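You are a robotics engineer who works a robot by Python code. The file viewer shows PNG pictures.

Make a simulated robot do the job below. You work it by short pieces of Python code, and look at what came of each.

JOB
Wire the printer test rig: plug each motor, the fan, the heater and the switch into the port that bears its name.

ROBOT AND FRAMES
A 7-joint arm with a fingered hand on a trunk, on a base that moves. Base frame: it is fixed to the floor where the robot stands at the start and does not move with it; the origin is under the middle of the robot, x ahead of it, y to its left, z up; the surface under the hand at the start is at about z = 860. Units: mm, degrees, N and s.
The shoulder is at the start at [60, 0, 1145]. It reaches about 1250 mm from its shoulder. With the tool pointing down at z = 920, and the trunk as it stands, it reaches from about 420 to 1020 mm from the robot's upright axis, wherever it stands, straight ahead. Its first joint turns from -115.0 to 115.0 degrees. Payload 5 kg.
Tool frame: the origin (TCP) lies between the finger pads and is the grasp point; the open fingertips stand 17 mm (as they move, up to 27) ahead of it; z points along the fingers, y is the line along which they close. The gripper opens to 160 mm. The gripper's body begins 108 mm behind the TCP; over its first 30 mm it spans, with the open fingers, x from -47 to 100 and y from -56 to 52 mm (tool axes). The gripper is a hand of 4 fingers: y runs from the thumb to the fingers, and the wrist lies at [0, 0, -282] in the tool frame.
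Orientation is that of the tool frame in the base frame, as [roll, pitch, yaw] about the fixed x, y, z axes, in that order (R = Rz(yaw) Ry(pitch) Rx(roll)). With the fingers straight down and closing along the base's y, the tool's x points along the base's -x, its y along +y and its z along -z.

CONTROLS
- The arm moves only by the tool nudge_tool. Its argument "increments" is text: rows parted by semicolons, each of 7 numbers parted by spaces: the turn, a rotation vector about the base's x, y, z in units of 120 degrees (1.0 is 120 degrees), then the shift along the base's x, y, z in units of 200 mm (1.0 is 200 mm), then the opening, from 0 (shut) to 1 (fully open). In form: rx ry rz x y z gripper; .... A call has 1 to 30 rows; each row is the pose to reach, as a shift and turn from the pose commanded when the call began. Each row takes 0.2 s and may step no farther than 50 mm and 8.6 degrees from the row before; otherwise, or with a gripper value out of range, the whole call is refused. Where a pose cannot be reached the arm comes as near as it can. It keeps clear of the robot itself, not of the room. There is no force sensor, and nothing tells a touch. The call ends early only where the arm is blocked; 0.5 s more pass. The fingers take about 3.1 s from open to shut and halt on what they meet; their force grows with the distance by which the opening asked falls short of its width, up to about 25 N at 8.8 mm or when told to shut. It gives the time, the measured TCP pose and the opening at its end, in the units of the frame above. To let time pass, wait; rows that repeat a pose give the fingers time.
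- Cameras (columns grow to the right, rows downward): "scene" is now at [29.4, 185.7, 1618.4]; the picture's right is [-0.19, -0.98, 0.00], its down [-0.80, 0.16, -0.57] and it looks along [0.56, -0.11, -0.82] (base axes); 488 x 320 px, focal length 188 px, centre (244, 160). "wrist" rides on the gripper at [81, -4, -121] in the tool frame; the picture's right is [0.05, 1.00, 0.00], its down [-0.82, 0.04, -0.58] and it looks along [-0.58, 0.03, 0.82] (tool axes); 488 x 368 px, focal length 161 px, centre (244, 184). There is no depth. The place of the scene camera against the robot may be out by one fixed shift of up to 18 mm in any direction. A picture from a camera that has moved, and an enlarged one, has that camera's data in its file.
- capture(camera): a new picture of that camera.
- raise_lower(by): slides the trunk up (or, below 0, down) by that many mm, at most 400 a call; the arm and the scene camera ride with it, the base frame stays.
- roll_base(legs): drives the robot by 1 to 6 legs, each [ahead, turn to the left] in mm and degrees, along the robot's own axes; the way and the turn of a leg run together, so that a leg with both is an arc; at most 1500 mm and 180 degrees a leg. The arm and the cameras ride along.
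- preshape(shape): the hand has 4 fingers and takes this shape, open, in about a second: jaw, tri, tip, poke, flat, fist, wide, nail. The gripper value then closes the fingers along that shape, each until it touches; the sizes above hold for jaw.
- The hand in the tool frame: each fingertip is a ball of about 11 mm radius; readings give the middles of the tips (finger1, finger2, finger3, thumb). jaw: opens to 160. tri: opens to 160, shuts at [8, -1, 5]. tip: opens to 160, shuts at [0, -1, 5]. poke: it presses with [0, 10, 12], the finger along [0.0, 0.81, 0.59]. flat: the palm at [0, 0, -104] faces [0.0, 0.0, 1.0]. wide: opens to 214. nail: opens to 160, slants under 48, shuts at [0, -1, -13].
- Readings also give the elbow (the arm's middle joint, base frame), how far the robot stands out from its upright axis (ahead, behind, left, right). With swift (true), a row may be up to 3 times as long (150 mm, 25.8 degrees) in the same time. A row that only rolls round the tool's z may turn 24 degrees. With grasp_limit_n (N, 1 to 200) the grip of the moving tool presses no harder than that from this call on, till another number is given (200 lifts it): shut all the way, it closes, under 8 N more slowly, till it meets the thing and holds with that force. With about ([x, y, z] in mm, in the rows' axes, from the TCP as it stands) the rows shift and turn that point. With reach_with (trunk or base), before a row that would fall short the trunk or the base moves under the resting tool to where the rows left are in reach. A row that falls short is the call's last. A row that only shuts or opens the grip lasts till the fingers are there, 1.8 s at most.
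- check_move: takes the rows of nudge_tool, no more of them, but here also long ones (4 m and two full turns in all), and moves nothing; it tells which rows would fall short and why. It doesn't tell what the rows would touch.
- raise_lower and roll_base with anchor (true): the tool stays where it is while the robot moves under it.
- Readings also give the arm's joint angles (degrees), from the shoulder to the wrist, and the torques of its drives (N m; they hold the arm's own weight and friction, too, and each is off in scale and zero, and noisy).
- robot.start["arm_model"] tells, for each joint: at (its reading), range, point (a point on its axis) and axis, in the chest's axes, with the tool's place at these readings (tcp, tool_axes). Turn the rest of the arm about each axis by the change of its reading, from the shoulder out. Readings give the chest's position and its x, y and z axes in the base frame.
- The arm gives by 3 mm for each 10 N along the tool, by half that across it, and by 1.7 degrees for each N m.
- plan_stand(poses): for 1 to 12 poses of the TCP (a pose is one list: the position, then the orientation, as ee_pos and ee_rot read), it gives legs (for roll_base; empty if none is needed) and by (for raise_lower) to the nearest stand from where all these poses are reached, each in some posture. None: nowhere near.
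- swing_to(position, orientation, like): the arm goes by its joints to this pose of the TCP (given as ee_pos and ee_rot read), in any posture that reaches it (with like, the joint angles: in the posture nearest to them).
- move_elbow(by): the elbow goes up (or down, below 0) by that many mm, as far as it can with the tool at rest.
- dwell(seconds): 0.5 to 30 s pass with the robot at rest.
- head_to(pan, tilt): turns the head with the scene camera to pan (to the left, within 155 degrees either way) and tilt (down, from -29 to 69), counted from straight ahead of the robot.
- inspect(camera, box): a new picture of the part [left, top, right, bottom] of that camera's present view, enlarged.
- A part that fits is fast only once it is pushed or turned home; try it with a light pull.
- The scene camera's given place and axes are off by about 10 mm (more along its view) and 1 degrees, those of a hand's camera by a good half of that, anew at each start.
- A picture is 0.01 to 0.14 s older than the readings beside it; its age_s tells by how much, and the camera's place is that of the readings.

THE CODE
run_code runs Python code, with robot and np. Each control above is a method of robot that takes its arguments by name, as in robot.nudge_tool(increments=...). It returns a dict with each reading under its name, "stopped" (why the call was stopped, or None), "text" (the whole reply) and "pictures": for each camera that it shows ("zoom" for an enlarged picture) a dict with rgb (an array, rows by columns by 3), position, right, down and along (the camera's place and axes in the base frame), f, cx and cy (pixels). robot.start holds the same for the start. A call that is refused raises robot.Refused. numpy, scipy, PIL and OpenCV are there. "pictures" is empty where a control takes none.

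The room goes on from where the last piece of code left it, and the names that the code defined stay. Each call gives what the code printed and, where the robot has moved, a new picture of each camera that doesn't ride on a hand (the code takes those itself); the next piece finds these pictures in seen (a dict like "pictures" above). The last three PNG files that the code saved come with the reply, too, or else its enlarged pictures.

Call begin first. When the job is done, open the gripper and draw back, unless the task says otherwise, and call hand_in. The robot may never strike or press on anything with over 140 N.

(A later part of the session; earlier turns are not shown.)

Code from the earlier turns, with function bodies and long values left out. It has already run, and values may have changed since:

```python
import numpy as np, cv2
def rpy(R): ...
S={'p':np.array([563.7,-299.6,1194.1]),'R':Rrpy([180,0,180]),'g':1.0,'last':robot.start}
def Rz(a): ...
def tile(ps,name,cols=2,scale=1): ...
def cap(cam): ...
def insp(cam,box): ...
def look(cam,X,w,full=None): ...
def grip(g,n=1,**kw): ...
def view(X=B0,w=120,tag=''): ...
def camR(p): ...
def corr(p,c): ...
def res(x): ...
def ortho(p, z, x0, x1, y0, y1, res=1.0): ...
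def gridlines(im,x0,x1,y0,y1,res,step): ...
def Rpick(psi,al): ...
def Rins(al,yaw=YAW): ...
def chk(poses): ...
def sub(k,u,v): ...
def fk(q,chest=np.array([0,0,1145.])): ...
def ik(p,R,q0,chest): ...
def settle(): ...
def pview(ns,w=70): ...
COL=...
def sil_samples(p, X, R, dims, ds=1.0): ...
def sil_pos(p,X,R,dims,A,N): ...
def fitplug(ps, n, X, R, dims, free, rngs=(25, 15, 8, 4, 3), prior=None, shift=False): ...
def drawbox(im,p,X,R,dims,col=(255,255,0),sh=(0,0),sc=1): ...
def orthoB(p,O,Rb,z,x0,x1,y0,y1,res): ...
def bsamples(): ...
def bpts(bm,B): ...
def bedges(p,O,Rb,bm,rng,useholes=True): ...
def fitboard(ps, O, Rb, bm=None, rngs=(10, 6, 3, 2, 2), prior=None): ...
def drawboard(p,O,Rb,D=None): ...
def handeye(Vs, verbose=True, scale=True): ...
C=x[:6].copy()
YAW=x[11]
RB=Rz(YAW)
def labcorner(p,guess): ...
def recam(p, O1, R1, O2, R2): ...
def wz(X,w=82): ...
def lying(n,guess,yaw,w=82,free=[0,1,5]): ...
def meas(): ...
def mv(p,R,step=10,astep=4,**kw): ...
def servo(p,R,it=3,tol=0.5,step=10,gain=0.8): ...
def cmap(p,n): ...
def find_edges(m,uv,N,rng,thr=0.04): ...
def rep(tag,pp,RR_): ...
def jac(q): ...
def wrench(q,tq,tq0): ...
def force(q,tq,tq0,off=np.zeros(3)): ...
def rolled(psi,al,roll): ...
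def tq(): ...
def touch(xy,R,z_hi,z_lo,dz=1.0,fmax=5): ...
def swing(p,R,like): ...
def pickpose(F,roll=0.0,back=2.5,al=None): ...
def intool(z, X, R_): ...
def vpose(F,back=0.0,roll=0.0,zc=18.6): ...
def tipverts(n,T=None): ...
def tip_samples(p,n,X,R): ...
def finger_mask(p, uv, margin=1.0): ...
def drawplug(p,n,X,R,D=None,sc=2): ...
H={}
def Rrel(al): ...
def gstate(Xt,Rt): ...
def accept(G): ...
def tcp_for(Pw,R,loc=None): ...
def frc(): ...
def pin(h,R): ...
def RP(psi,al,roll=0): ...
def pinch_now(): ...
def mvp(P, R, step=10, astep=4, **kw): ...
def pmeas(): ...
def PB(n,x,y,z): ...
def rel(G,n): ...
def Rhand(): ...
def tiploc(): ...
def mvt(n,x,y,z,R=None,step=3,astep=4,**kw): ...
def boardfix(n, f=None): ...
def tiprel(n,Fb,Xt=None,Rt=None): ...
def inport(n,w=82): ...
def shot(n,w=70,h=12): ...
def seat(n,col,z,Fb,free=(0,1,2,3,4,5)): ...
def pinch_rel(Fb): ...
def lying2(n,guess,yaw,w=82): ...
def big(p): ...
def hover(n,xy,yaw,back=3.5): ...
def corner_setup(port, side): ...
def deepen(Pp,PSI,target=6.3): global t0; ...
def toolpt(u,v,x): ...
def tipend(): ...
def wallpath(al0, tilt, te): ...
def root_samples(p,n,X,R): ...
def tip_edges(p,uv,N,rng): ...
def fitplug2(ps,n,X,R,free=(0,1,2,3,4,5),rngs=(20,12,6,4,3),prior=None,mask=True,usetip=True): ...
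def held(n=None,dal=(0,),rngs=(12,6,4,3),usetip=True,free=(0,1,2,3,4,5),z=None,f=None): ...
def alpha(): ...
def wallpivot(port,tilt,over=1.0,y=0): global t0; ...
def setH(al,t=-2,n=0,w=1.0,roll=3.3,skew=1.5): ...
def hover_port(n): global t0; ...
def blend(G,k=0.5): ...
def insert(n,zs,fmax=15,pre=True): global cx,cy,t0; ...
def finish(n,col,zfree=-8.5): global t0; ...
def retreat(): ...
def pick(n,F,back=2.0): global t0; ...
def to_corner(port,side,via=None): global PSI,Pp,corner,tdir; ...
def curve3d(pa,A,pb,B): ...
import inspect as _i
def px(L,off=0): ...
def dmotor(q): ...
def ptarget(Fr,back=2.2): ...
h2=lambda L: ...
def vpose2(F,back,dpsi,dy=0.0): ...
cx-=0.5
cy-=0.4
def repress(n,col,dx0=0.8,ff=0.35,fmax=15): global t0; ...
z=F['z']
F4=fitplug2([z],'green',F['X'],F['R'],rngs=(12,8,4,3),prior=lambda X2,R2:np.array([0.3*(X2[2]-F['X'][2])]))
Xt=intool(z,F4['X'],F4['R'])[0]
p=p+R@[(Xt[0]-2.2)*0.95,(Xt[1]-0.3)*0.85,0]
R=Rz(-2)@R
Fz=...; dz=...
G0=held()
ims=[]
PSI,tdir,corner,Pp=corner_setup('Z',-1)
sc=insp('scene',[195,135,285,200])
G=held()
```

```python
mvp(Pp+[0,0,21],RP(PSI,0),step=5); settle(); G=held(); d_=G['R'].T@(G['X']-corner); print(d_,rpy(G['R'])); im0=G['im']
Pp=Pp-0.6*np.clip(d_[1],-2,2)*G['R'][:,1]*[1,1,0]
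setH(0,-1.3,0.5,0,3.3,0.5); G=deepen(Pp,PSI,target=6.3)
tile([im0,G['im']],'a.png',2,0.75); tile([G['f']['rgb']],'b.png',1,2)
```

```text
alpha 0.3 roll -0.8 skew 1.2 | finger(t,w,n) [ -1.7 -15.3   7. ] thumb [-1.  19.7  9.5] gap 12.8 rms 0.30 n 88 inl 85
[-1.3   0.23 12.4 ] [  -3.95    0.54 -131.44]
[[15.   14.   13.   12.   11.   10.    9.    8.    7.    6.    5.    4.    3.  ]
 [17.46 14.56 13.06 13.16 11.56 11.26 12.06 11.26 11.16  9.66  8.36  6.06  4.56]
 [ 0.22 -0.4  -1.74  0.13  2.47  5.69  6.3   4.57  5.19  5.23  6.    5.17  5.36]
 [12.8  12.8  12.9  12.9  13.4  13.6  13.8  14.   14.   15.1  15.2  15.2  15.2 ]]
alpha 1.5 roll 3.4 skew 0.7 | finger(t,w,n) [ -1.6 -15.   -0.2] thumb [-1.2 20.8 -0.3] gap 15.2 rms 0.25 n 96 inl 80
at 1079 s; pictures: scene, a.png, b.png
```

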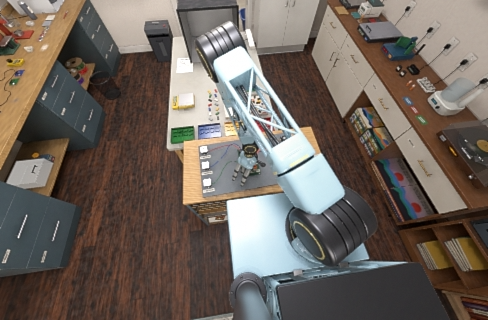

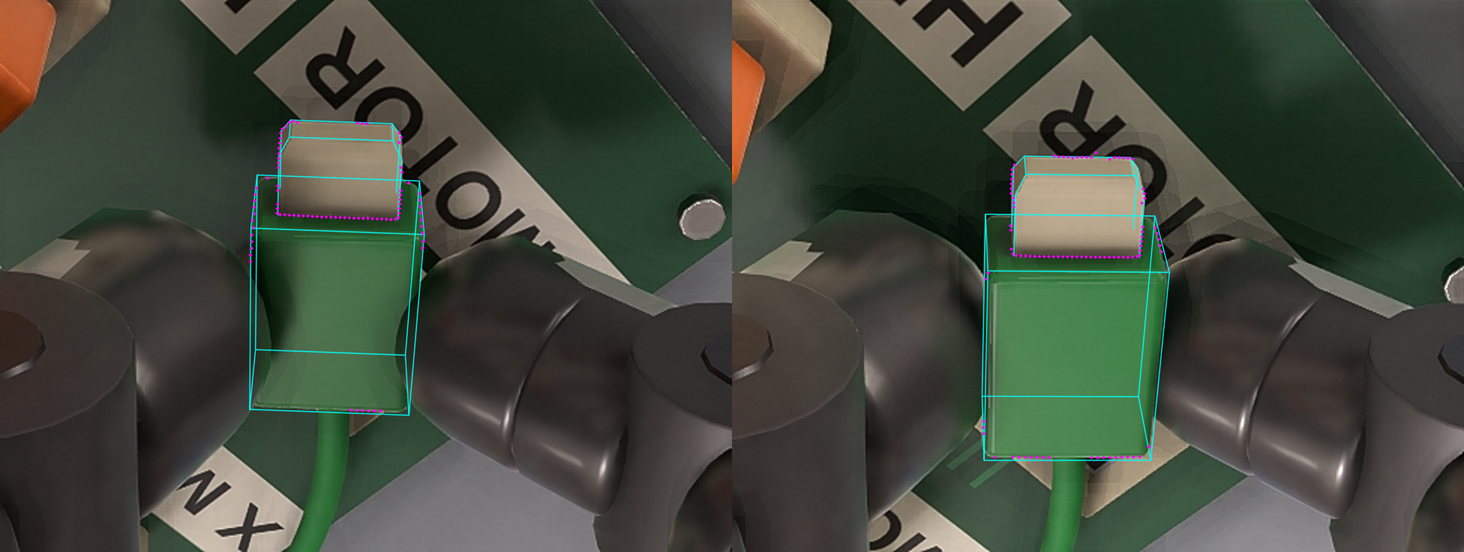

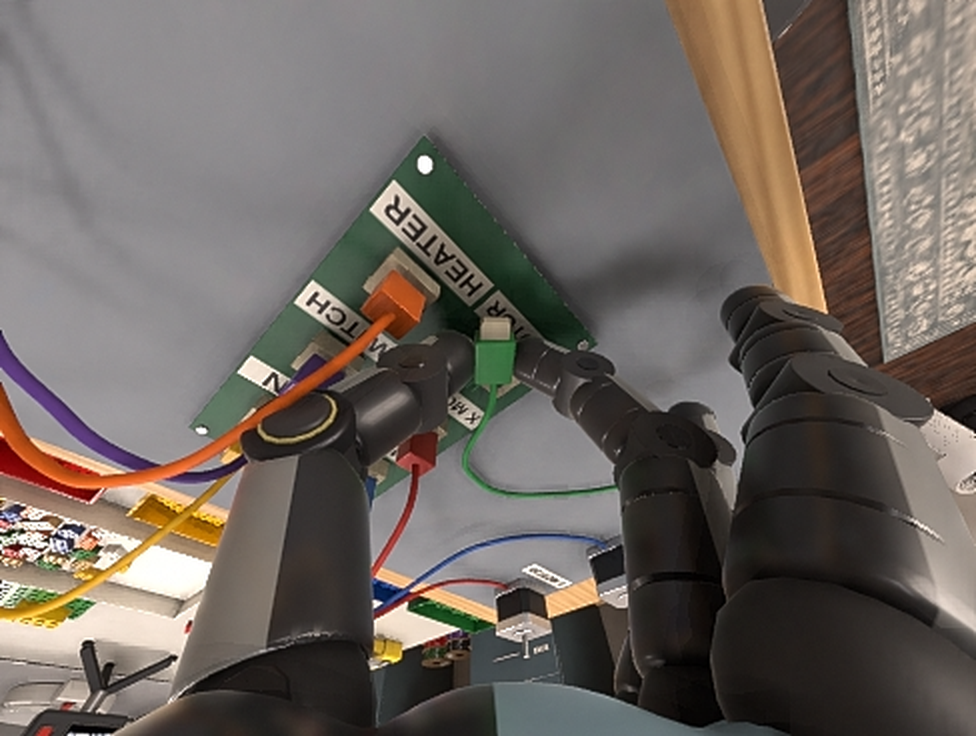

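```python
accept(G); mvp(Pp+[0,0,30],RP(PSI,0),step=6)
mvp((478,145,930),RP(YAW+35,0),step=8,astep=4); mvp((480,185,930),RP(YAW,-12),step=8,astep=4); mvp((488,183,930),RP(YAW,-38),step=8,astep=4); settle()
G=held(dal=(-6,0,6))
tile([G['im'],cv2.resize(G['f']['rgb'],(976,736))],'a.png',2,0.75)
```

```text
alpha -0.3 roll 2.7 skew 1.1 | finger(t,w,n) [ -1.8 -15.1   0.8] thumb [-1.2 21.   1.1] gap 15.0 rms 0.28 n 110 inl 88
at 1086 s; pictures: scene, a.png
```

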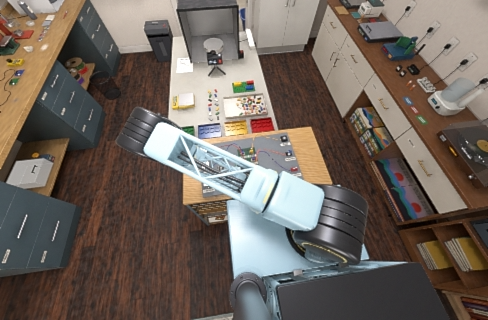

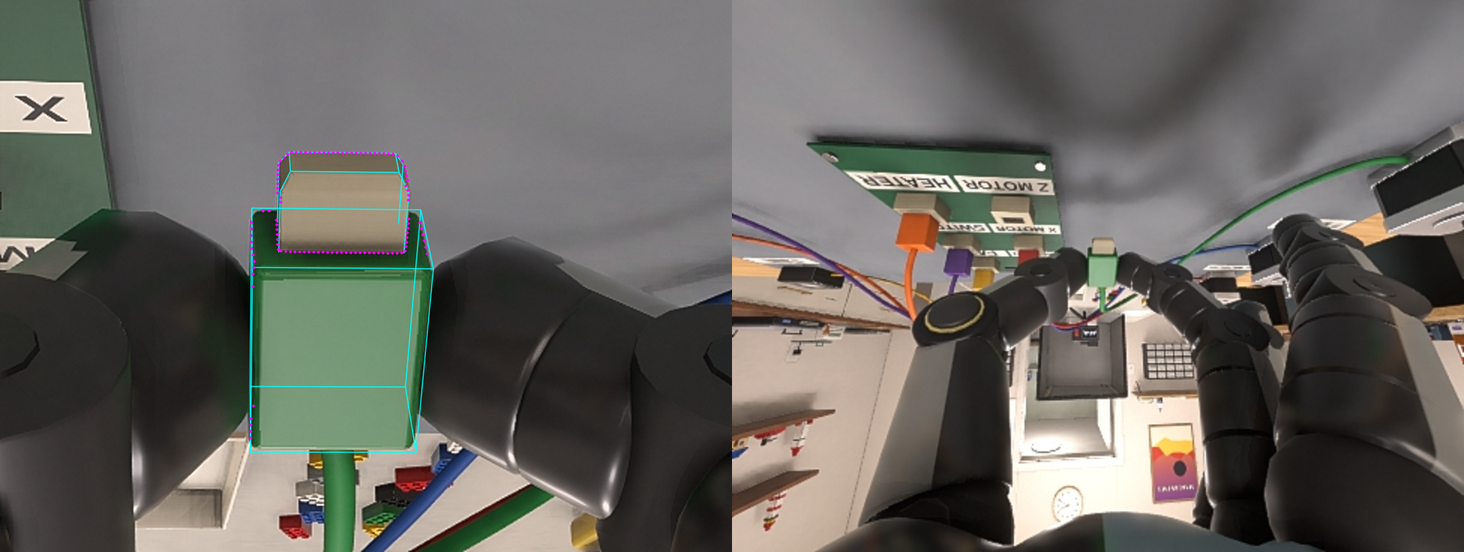

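```python
accept(G)
mvp(PB('Z',22,25,32),RP(YAW,-42),step=8)
im=wallpivot('Z',42,over=1.3,y=3.5)
mvp((488,183,930),RP(YAW,-40),step=8); settle()
setH(42,-1.5,1.0,1.5,2.5,1.5); G=held(dal=(-8,-4,0,4))
tile([cv2.resize(im['rgb'],(976,736)),G['im']],'a.png',2,0.75); tile([G['f']['rgb']],'b.png',1,2)
```

```text
te [20.41 -0.12 -1.  ]
[[48.25 42.89 37.53 32.17 26.81 21.45 16.08 10.72  5.36  0.  ]
 [25.89 24.62 23.22 21.71 20.18 18.64 17.04 15.37 13.65 11.9 ]
 [ 9.34 10.77 12.07 13.24 12.43 13.31 14.04 14.62 15.05 15.31]]
[[ 0.9   1.63  1.46  2.1   1.97  1.85  1.55  1.47  2.14  2.2 ]
 [-0.13  0.31  0.43  0.05 -0.31 -0.02 -0.28 -0.07 -0.1   0.42]
 [ 0.27 -0.56 -0.27 -0.87 -1.25 -1.27 -0.95 -0.92 -1.32 -1.16]]
alpha 38.9 roll 3.9 skew 3.6 | finger(t,w,n) [ -3.1 -14.    7. ] thumb [-2.2 21.4  6.2] gap 14.1 rms 0.36 n 103 inl 86
at 1102 s; pictures: scene, a.png, b.png
```

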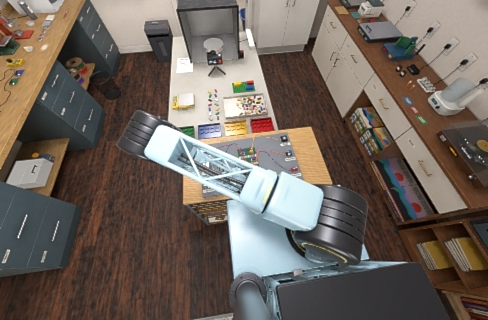

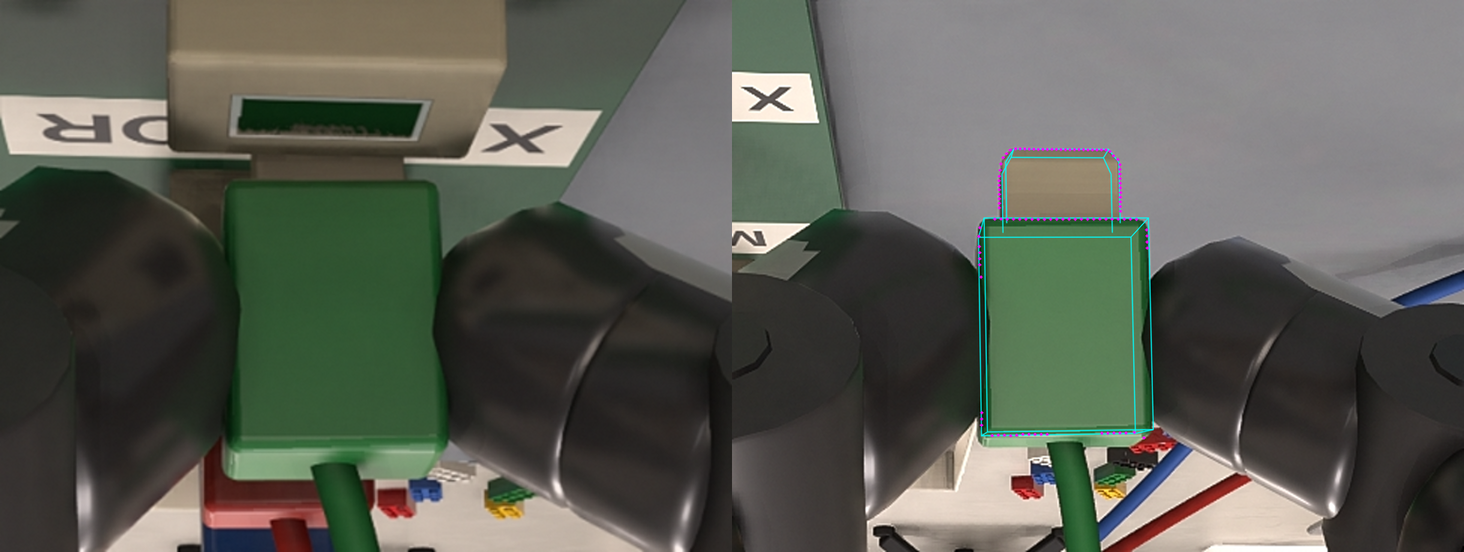

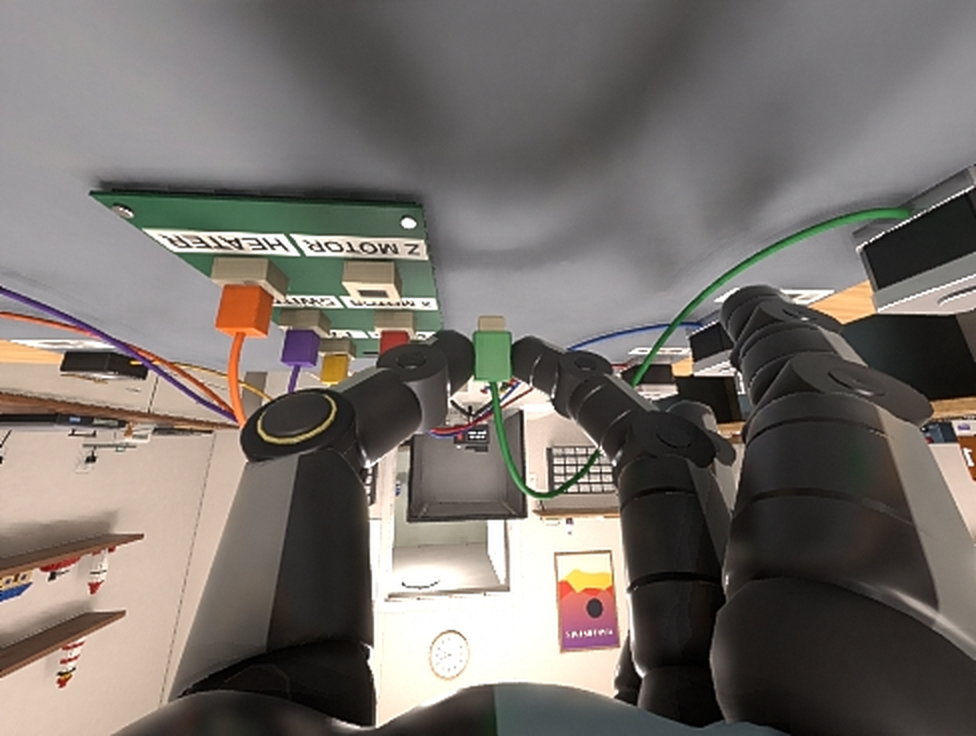

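```python
z=G['z']; print(COL)
col=z['rgb'][275:310,190]; print(col.T)
m=cmap(z,'green'); print(m[0][275:310,190].round(2))
```

```text
{'blue': (40, 70, 160), 'red': (190, 50, 50), 'green': (45, 130, 55), 'yellow': (220, 170, 30), 'orange': (230, 105, 40), 'purple': (100, 55, 150)}
[[ 97  97  96  97  97  96  97  98  99 101  76  61 104  63  84 123 135 158 160 159 159 159 158 207 226 225 228 224 224 221 224 223 224 225 231]
 [129 128 128 129 129 128 129 130 132 139 121 112 158 116 132 164 171 191 191 191 192 189 178 210 215 209 210 207 207 204 207 205 206 206 211]
 [ 92  92  92  92  92  91  92  93  94  98  76  64 109  67  87 123 132 151 150 149 150 148 143 185 198 195 196 192 192 190 194 193 194 194 198]]
[ 0.27  0.26  0.27  0.27  0.27  0.27  0.27  0.27  0.27  0.29  0.41  0.51  0.36  0.51  0.39  0.26  0.22  0.19  0.18  0.19  0.19  0.18  0.14  0.05  0.   -0.02
 -0.02 -0.02 -0.02 -0.02 -0.02 -0.02 -0.02 -0.03 -0.03]
at 1102 s; pictures: none, as the robot has not moved
```

```python
cmap0=cmap
def cmap(p,n):
    m=cmap0(p,n)
    if n=='green':
        m=np.stack([np.clip(m[0],-0.03,0.17)*4,np.clip(m[1],-10,70)])
    return m
setH(40,-1.5,1.0,1.5,2.5,1.5); G=held(dal=(-6,-3,0,3,6))
tile([G['im']],'a.png',1,1)
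```

```text
alpha 43.5 roll 2.3 skew 3.4 | finger(t,w,n) [ -1.8 -14.9   0.2] thumb [-1.  20.6  0.3] gap 14.1 rms 0.22 n 105 inl 98
at 1102 s; pictures: a.png
```

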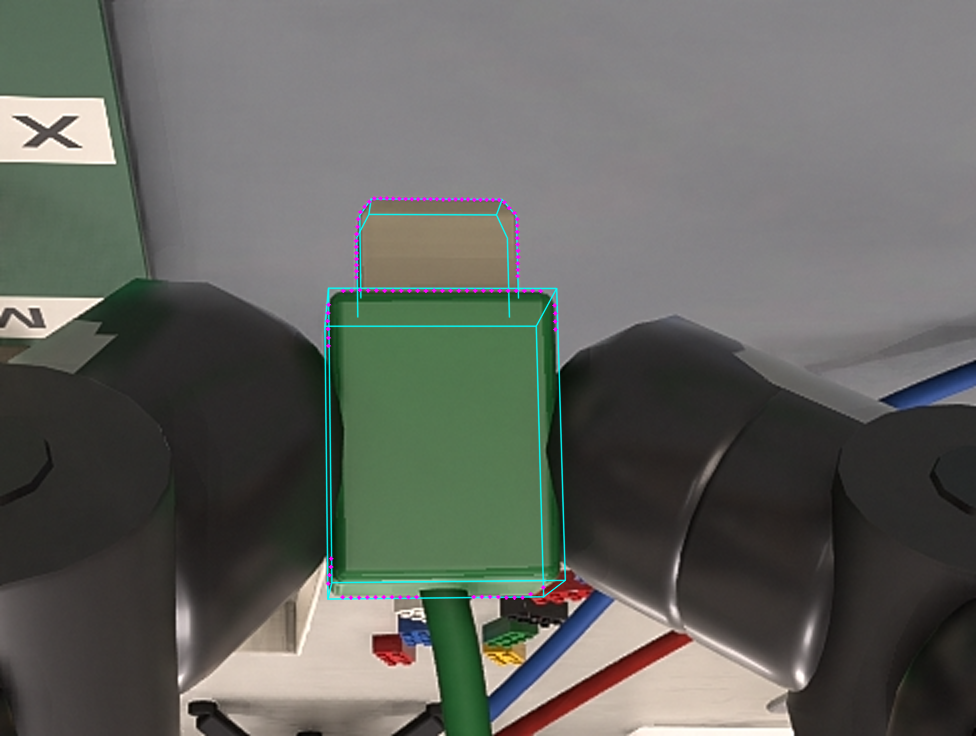

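```python
accept(G)
mvp(PB('Z',18,25,32),RP(YAW,-33),step=8)
im=wallpivot('Z',33,over=1.0,y=3.5)
mvp((488,183,930),RP(YAW,-40),step=8); settle()
setH(50,-1.4,0.5,2.5,2.3,3.0); G=held(dal=(-8,-4,0,4)); im1=G['im']
grip(0.03,2,grasp_limit_n=14); robot.dwell(seconds=1.0); settle(); accept(G); G=held(dal=(-3,0,3))
tile([im1,G['im']],'a.png',2,0.75); tile([im['rgb']],'b.png',1,1.5)
```

```text
te [20.41  0.35 -0.29]
[[13.51  6.75  0.  ]
 [16.93 14.8  12.61]
 [14.18 14.87 15.31]]
[[-0.4   1.49  1.21]
 [-0.09 -0.16 -0.14]
 [ 1.3   0.24 -0.4 ]]
alpha 47.6 roll 2.0 skew 3.6 | finger(t,w,n) [ -1.8 -14.9   0.2] thumb [-1.  20.6  0.3] gap 14.1 rms 0.25 n 105 inl 97
gap 13.6 [[30.3, 95.2, 4.3], [-0.5, 13.7, 6.7], [-29.9, 95.8, 4.5], [-0.2, -18.6, 4.4]]
alpha 47.7 roll 1.9 skew 3.3 | finger(t,w,n) [ -1.4 -13.8  -0.1] thumb [-1.  18.8  0.1] gap 13.5 rms 0.15 n 98 inl 95
at 1116 s; pictures: scene, a.png, b.png
```

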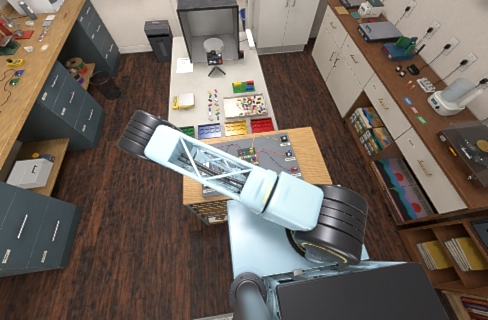

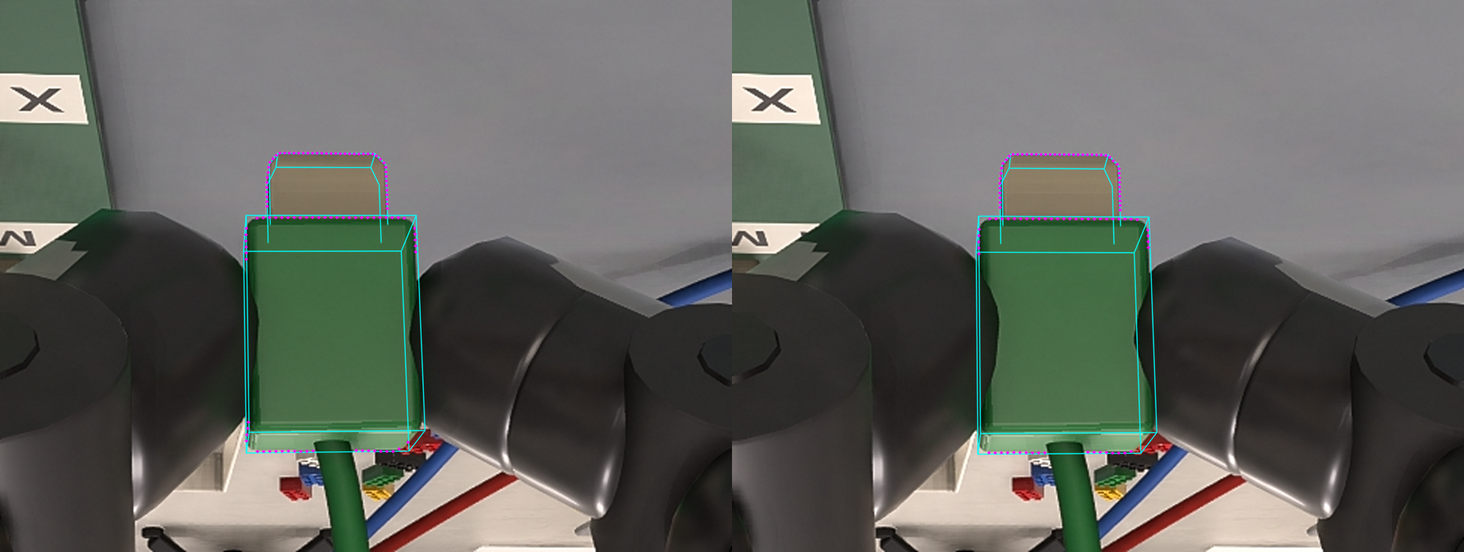

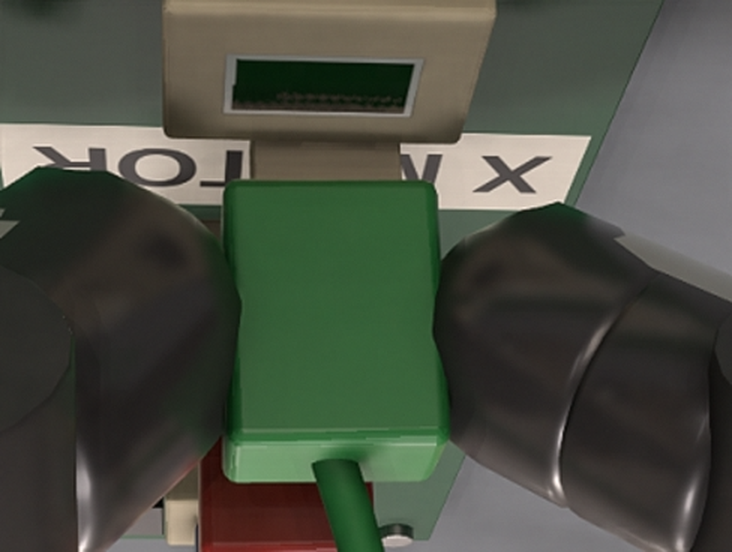

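```python
accept(G)
G,Fb,e,e2=hover_port('Z'); print(e,e2)
ft=np.array(S['last']['fingertips']); print([(S['p']+S['R']@q).round(1) for q in ft], pinch_now())
im0=G['f']['rgb']
ims=insert('Z',(0,-2,-4,-6),fmax=10); print(cx,cy)
tile([im0]+[i['rgb'] if isinstance(i,dict) else i for i in ims],'a.png',3,1.0)
```

```text
alpha 47.4 roll 5.0 skew 4.6 | finger(t,w,n) [ -1.8 -12.4   0.9] thumb [-0.6 20.1 -0.6] gap 13.5 rms 0.13 n 79 inl 71
  tip vs hole [-0.78 -2.28  7.45] lean x 0.0 y 0.4 yaw 0.2 | port shift [0.07 1.78 0.8 ] rms 0.21 n 123
  tip vs hole [-0.51 -1.42  7.37] lean x -0.2 y -0.9 yaw -2.9 | port shift [0.07 1.78 0.8 ] rms 0.21 n 123
[-0.78 -2.28  7.45] [-0.51 -1.42  7.37]
[array([470.6, 217.8, 905.7]), array([501.4, 137.5, 919.9]), array([515.4, 218.4, 947.1]), array([501.1, 104.8, 920.4])] [500.84 123.94 920.12]
  tip vs hole [-1.58 -1.97  3.79] lean x -0.2 y 0.3 yaw 0.1 | port shift [ 0.73 -0.15 -1.11] rms 0.15 n 79
  tip vs hole [ 0.44 -0.85  2.13] lean x -0.1 y 0.3 yaw 0.1 | port shift [ 1.28  0.04 -0.9 ] rms 0.15 n 78
F [-0.23  0.    0.31] gap 13.5 [ -0.5  13.7   6.7   0.  -18.8   3. ]
0 F [0.23 0.29 0.36] gap 13.2 [ -0.1  13.9   4.8   0.  -18.8   3. ]
-2 F [ 0.29 -0.29  3.16] gap 13.3 [ -0.1  13.9   4.8   0.  -18.8   3. ]
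-4 F [0.03 0.23 7.31] gap 13.3 [ -0.1  13.9   4.8   0.  -18.8   3. ]
-6 F [0.76 0.15 7.57] gap 13.4 [ -0.1  13.9   4.8   0.  -18.8   3. ]
0.5132792688402359 1.9745716112414224
at 1128 s; pictures: scene, a.png
```

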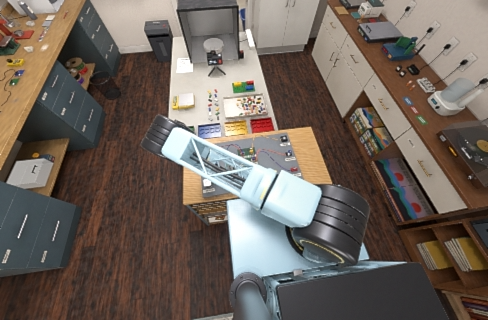

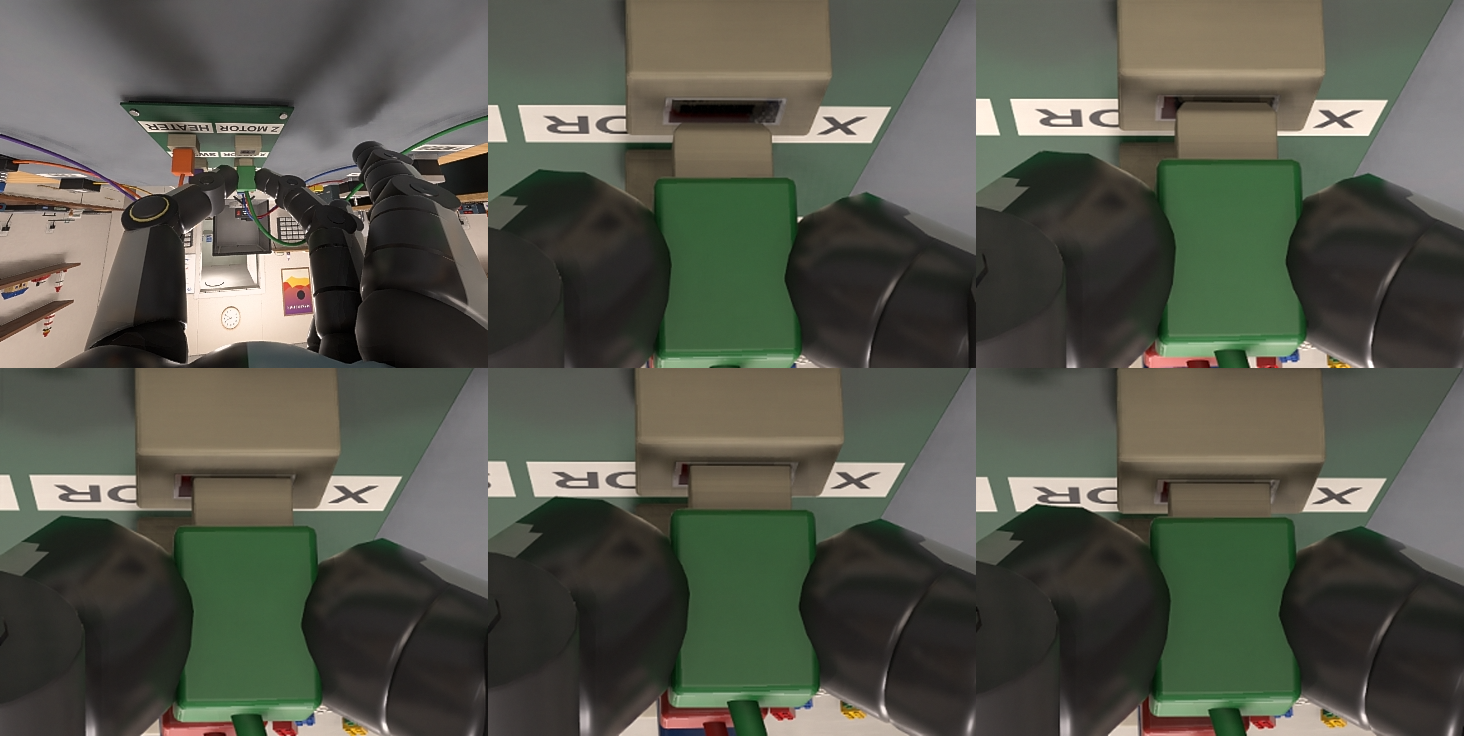

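```python
cy-=0.5; cx+=0.4
ims=insert('Z',(-7.5,-9,-10.5,-12,-13.5),fmax=16,pre=False)
tile([i['rgb'] if isinstance(i,dict) else i for i in ims],'a.png',3,1.0)
ft=np.array(S['last']['fingertips']); print([(S['p']+S['R']@q).round(1) for q in ft], pmeas())
```

```text
-7.5 F [ 0.89  0.4  10.04] gap 13.4 [ -0.1  13.9   4.8   0.  -18.8   3. ]
-9 F [0.76 0.36 8.39] gap 13.4 [ -0.1  13.9   4.8   0.  -18.8   3. ]
-10.5 F [-0.2   0.49  8.36] gap 13.4 [ -0.1  13.9   4.8   0.  -18.8   3. ]
-12 F [0.41 0.48 8.27] gap 13.4 [ -0.1  13.9   4.8   0.  -18.8   3. ]
-13.5 F [ 1.03  0.42 13.21] gap 13.6 [ -0.1  13.9   4.8   0.  -18.8   3. ]
[array([471.5, 219.3, 885.2]), array([500.6, 139. , 900.5]), array([516.2, 219.9, 926.6]), array([501.9, 106.3, 899.9])] [500.46 123.78 904.01]
at 1134 s; pictures: scene, a.png
```

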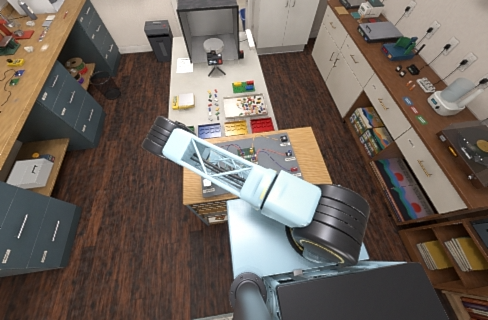

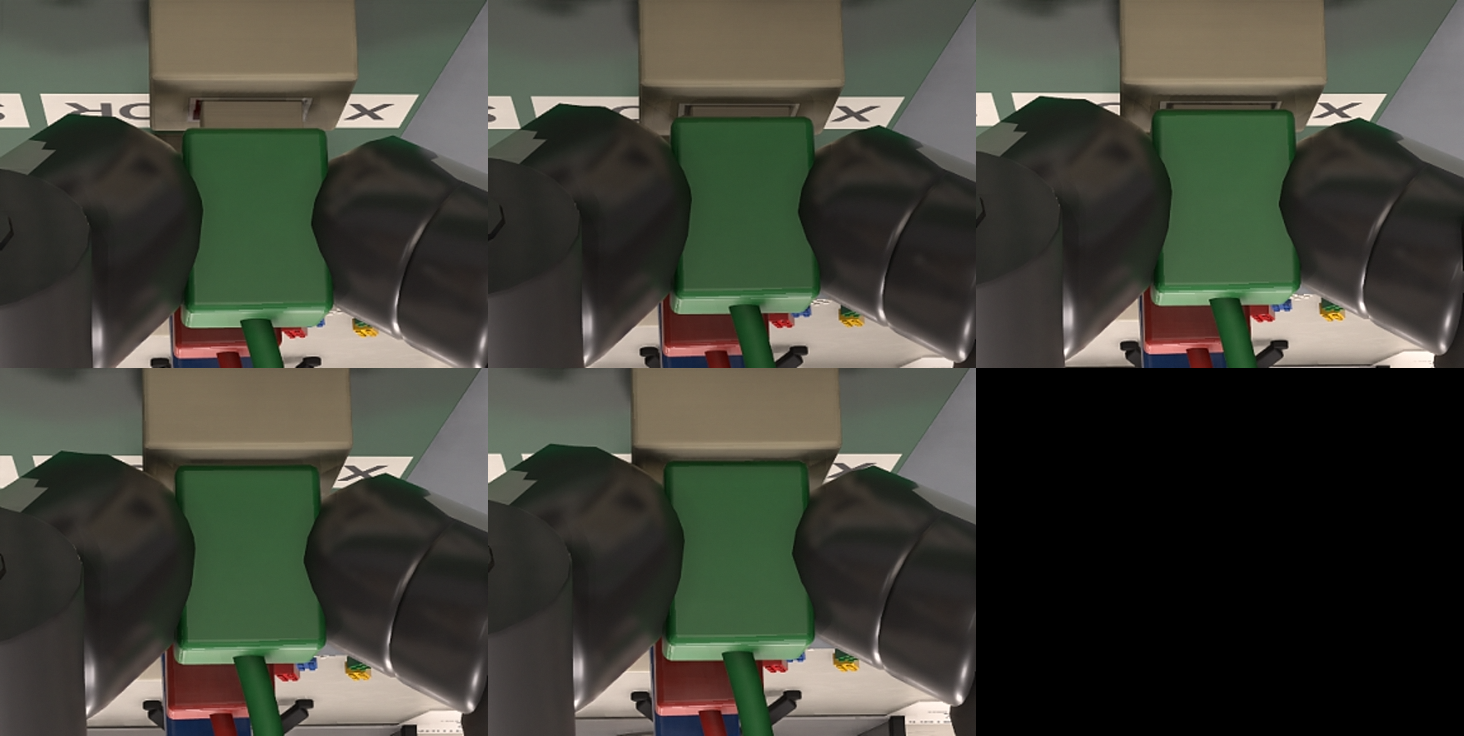

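```python
n='Z'; col='green'
mvt(n,cx,cy,-9,step=2); grip(0.17,2)
Rg=RP(YAW,-40); mvp(pinch_now()+[0,0,4],Rg,step=2); z=shot(n,h=9,w=60); Fb=boardfix(n); G=seat(n,col,z,Fb); ims=[G['im']]
pr_=pinch_rel(Fb); P1=pinch_now()+RB@(np.array([0.3,0,15.5])-pr_)
mvp(P1,Rg,step=2); settle(); t0=tq(); Fb=boardfix(n); pr_=pinch_rel(Fb); print('pinch',pr_)
P1=P1-RB@((pr_-[0.3,0,0])*[0.6,0.6,0]); mvp(P1,Rg)
grip(0.03,2,grasp_limit_n=200); ff=0.3
def push(dzs,cond):
    for dz in dzs:
        mvp(P1+RB@[ff*dz,0,-dz],Rg,step=1.5); settle(); Fz=frc(); print(dz,Fz,S['last']['finger_gap'])
        if cond(Fz[2]): break
push((2,4,6,7.5,9,10.5),lambda f:f>22); ims.append(big(shot(n,h=9,w=60)))
push((4,2,1,0,-1,-2),lambda f:f<-3); ims.append(big(shot(n,h=9,w=60)))
push((2,4,6,7.5),lambda f:f>12); push((3,),lambda f:True)
grip(0.18,2); z=shot(n,h=9,w=60); Fb=boardfix(n); G=seat(n,col,z,Fb); ims.append(G['im'])
tile(ims,'a.png',2,0.7)
```

```text
gap 28.1 [[30.3, 121.2, -10.8], [0.6, 24.2, 5.4], [-30.1, 125.3, -14.4], [0.2, -25.7, 4.1]]
F [-0.19  0.05  0.71] gap 28.0 [  0.6  24.2   5.4   0.2 -25.7   4.1]
Z front face vs port top [-0.02  0.15 -0.08] lean x 0.7 y -0.2 yaw -0.5 rms 0.34 n 130
pinch [-0.38 -0.48 15.75]
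gap 13.2 [[29.7, 102.5, 2.4], [0.1, 14.9, 5.6], [-29.9, 95.6, 3.2], [-0.1, -18.0, 2.9]]
2 [ 0.1  -0.58  3.4 ] 13.2
4 [-1.89 -1.63  6.72] 13.3
6 [-3.15 -0.49 12.43] 13.8
7.5 [-0.89 -1.02 18.25] 14.2
9 [-2.08 -2.44 21.29] 14.9
10.5 [-1.84 -2.75 24.03] 15.3
F [-2.29 -2.7  24.51] gap 15.3 [ -0.9  14.3   5.3  -0.1 -18.    2.9]
4 [-2.41 -2.    3.5 ] 15.1
2 [-0.82 -2.71  0.01] 14.7
1 [-0.55 -3.   -2.5 ] 14.7
0 [-1.92 -2.11 -6.73] 14.6
F [-1.94 -2.   -7.09] gap 14.6 [ -0.9  14.3   5.3  -0.1 -18.    2.9]
2 [-1.54 -3.74  0.32] 14.6
4 [-1.68 -1.9   4.74] 14.3
6 [-1.39 -1.33  9.78] 14.3
7.5 [-0.98 -2.55 13.05] 14.3
3 [-1.87 -3.59  4.31] 14.2
gap 27.6 [[29.6, 123.6, -12.1], [-0.2, 25.2, 6.6], [-31.4, 120.9, -12.1], [-0.2, -27.3, 4.1]]
F [-0.78  0.3   1.09] gap 27.6 [ -0.2  25.2   6.6  -0.2 -27.3   4.1]
Z front face vs port top [0.01 0.11 0.02] lean x -0.5 y -0.1 yaw 0.4 rms 0.29 n 129
at 1162 s; pictures: scene, a.png
```

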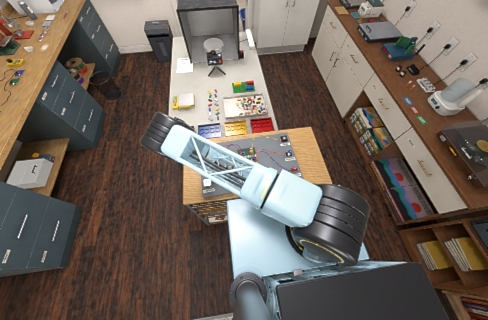

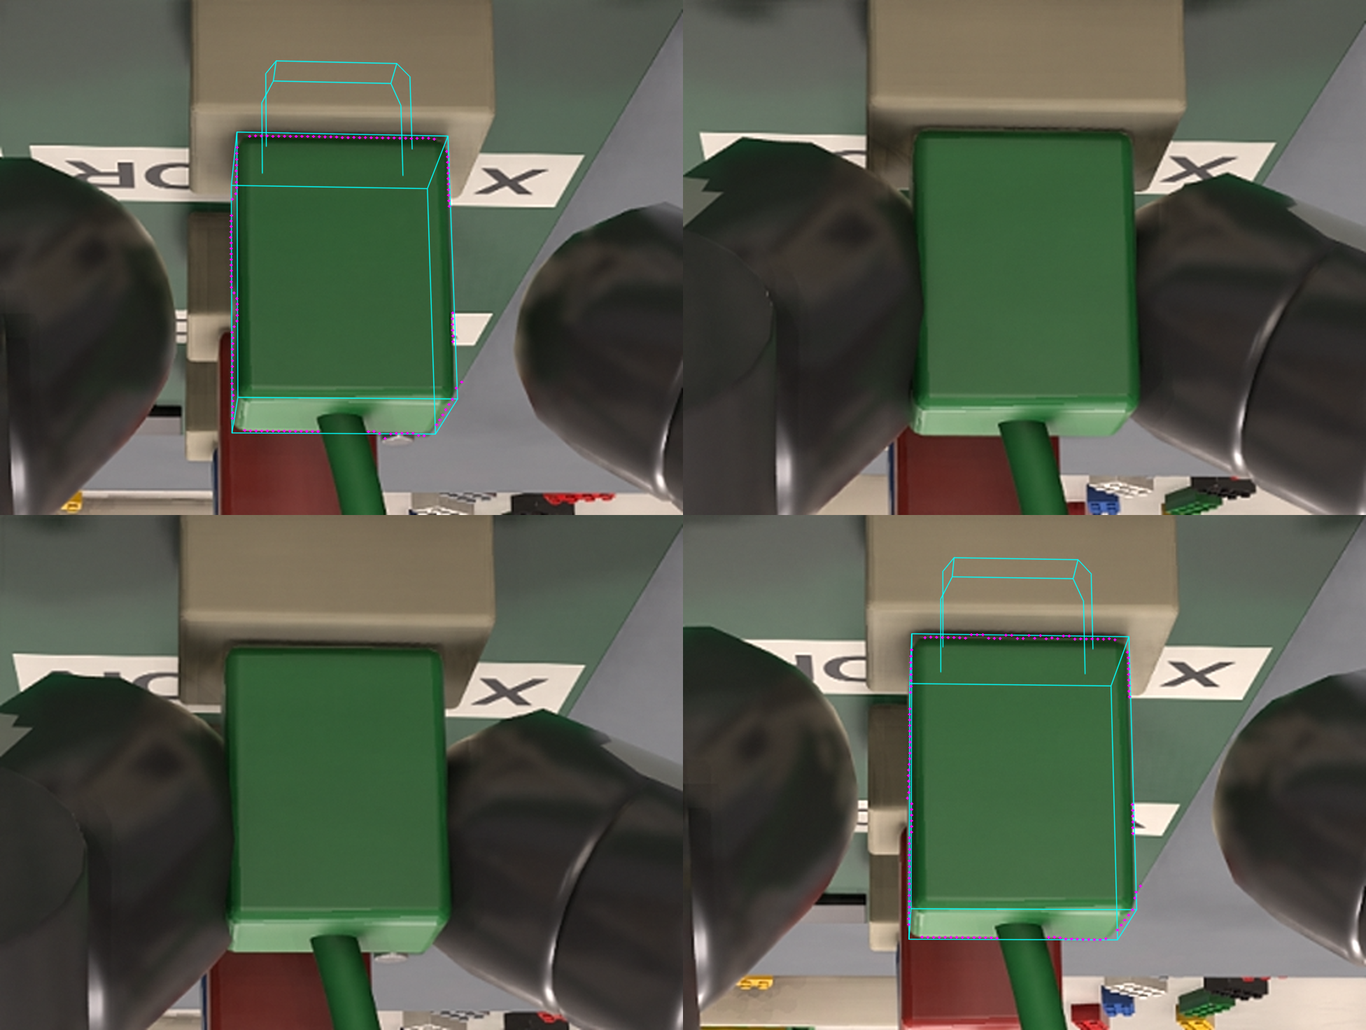

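```python
fs=retreat(); mvp(pinch_now()+RB@[-10,10,65],RP(YAW,-5)); settle(); print(pinch_now())
grip(0.6,2)
mvp((470,97,1012),RP(YAW,-20),step=10); settle()
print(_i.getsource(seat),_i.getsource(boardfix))
f=corr(cap('wrist'),C); zz=corr(look('wrist',np.array([555,97,900.]),90,f),C)
tile([f['rgb']],'a.png',1,2); tile([zz['rgb']],'b.png',1,2.5)
```

```text
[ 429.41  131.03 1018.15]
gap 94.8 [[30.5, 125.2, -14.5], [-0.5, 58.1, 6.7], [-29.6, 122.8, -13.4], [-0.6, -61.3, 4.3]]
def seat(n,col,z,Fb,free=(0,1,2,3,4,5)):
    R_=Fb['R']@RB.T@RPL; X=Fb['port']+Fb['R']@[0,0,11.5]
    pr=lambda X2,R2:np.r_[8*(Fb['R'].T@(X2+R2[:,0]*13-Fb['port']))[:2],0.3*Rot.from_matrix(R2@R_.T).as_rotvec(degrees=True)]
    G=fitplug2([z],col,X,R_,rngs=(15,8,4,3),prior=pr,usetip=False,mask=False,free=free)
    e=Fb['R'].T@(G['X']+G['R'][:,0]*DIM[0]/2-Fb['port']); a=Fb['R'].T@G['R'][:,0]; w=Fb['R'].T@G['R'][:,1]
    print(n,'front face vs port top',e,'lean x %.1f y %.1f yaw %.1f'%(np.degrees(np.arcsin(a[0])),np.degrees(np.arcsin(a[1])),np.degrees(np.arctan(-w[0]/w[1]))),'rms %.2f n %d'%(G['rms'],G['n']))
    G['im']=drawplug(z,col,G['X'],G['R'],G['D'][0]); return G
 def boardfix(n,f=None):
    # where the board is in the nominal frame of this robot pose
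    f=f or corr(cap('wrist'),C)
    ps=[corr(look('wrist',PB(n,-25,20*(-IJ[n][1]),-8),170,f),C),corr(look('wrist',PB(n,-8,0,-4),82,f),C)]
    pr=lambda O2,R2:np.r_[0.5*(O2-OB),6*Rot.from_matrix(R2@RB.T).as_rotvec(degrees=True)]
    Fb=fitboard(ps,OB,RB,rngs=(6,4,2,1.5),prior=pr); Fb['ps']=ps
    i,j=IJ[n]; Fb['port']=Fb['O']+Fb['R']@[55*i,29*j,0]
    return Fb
at 1173 s; pictures: scene, a.png, b.png
```

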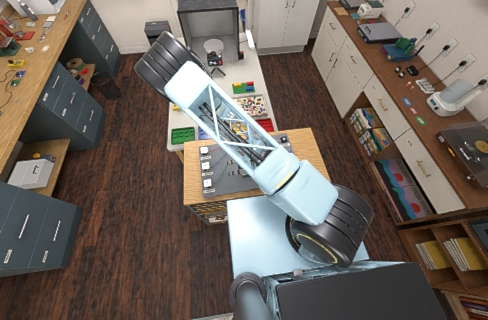

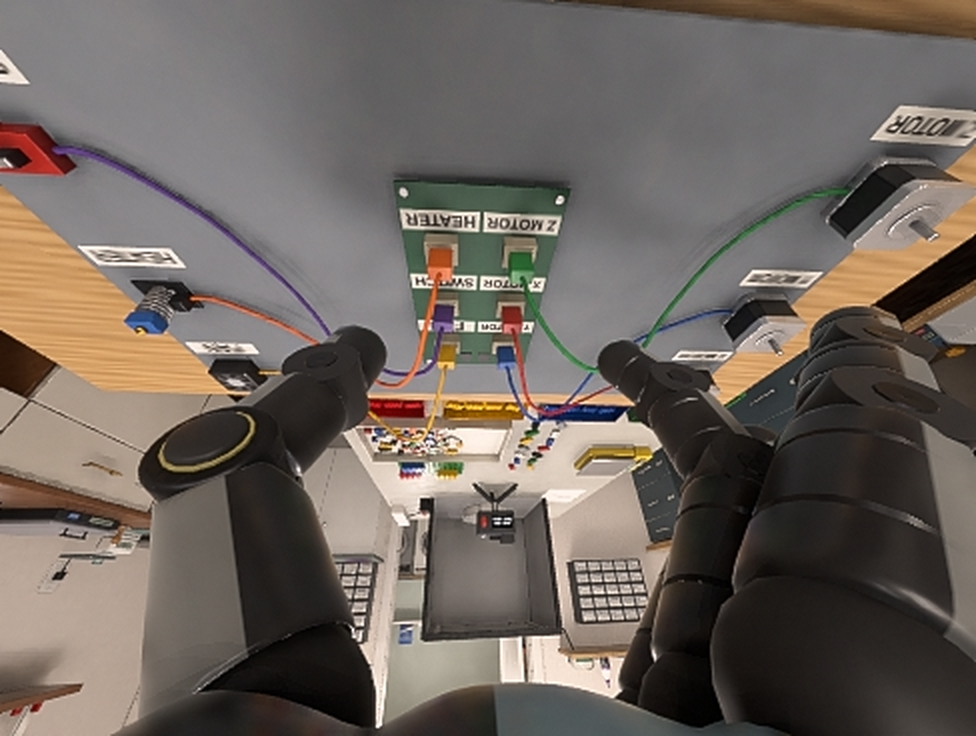

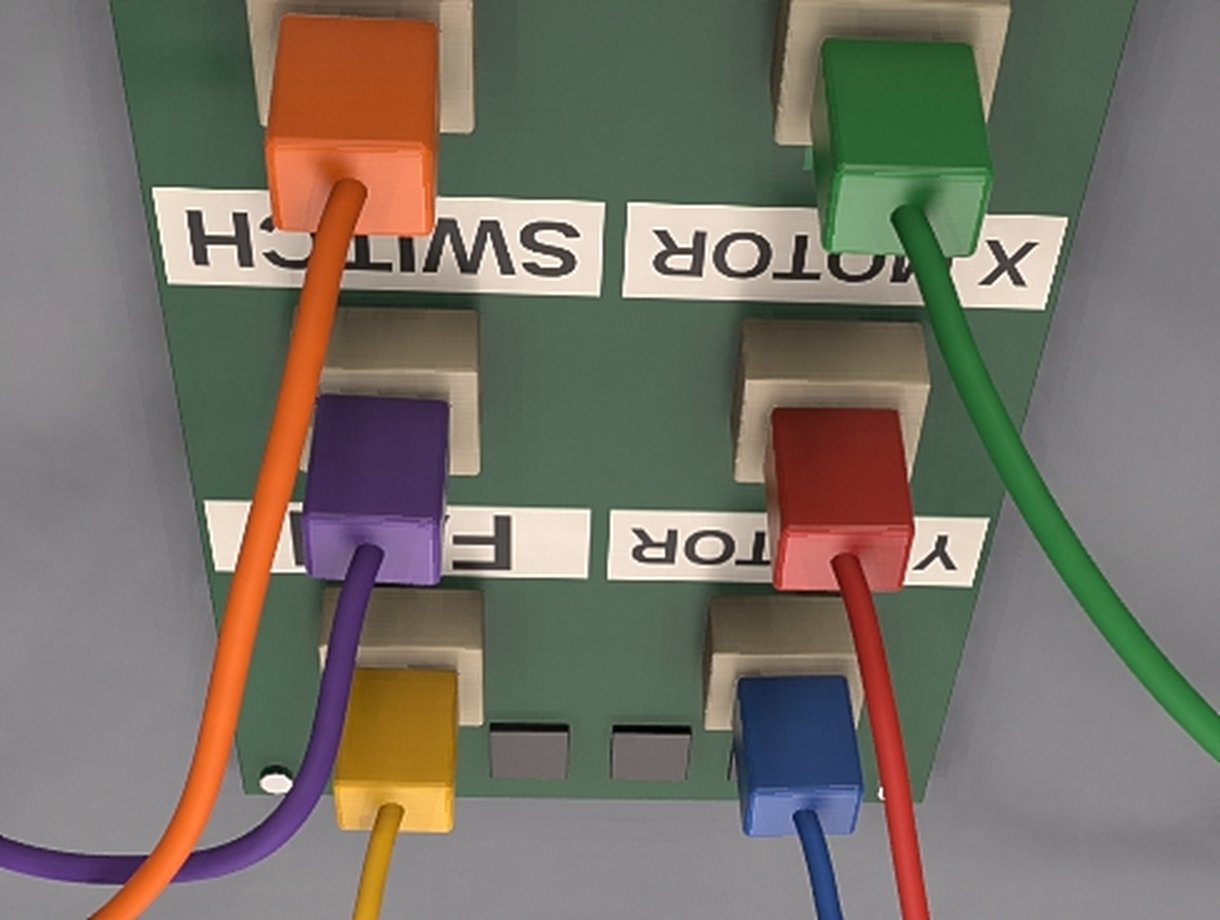

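```python
ims=[]
for n,col in [('H','orange'),('Z','green'),('SW','purple'),('X','red'),('FAN','yellow'),('Y','blue')]:
    z=corr(look('wrist',PB(n,0,0,6),44,f),C); z['tips']=S['last']['fingertips']
    Fb=boardfix(n,f); G=seat(n,col,z,Fb); ims.append(z['rgb'])
tile(ims,'a.png',2,1.2)
```

```text
H front face vs port top [ 0.12  0.   -0.73] lean x -2.0 y 0.2 yaw -0.4 rms 0.26 n 131
Z front face vs port top [ 0.13  0.13 -0.74] lean x -4.7 y -0.6 yaw -0.6 rms 0.24 n 96
SW front face vs port top [ 0.06 -0.28 -0.1 ] lean x -1.9 y 1.2 yaw -2.2 rms 0.38 n 110
X front face vs port top [ 0.07  0.03 -0.21] lean x -1.8 y -0.9 yaw -0.2 rms 0.36 n 89
FAN front face vs port top [ 0.11 -0.17 -0.11] lean x -3.2 y 0.6 yaw -0.8 rms 0.45 n 90
Y front face vs port top [0.04 0.17 0.18] lean x -1.4 y -2.8 yaw -0.0 rms 0.26 n 84
at 1173 s; pictures: a.png
```

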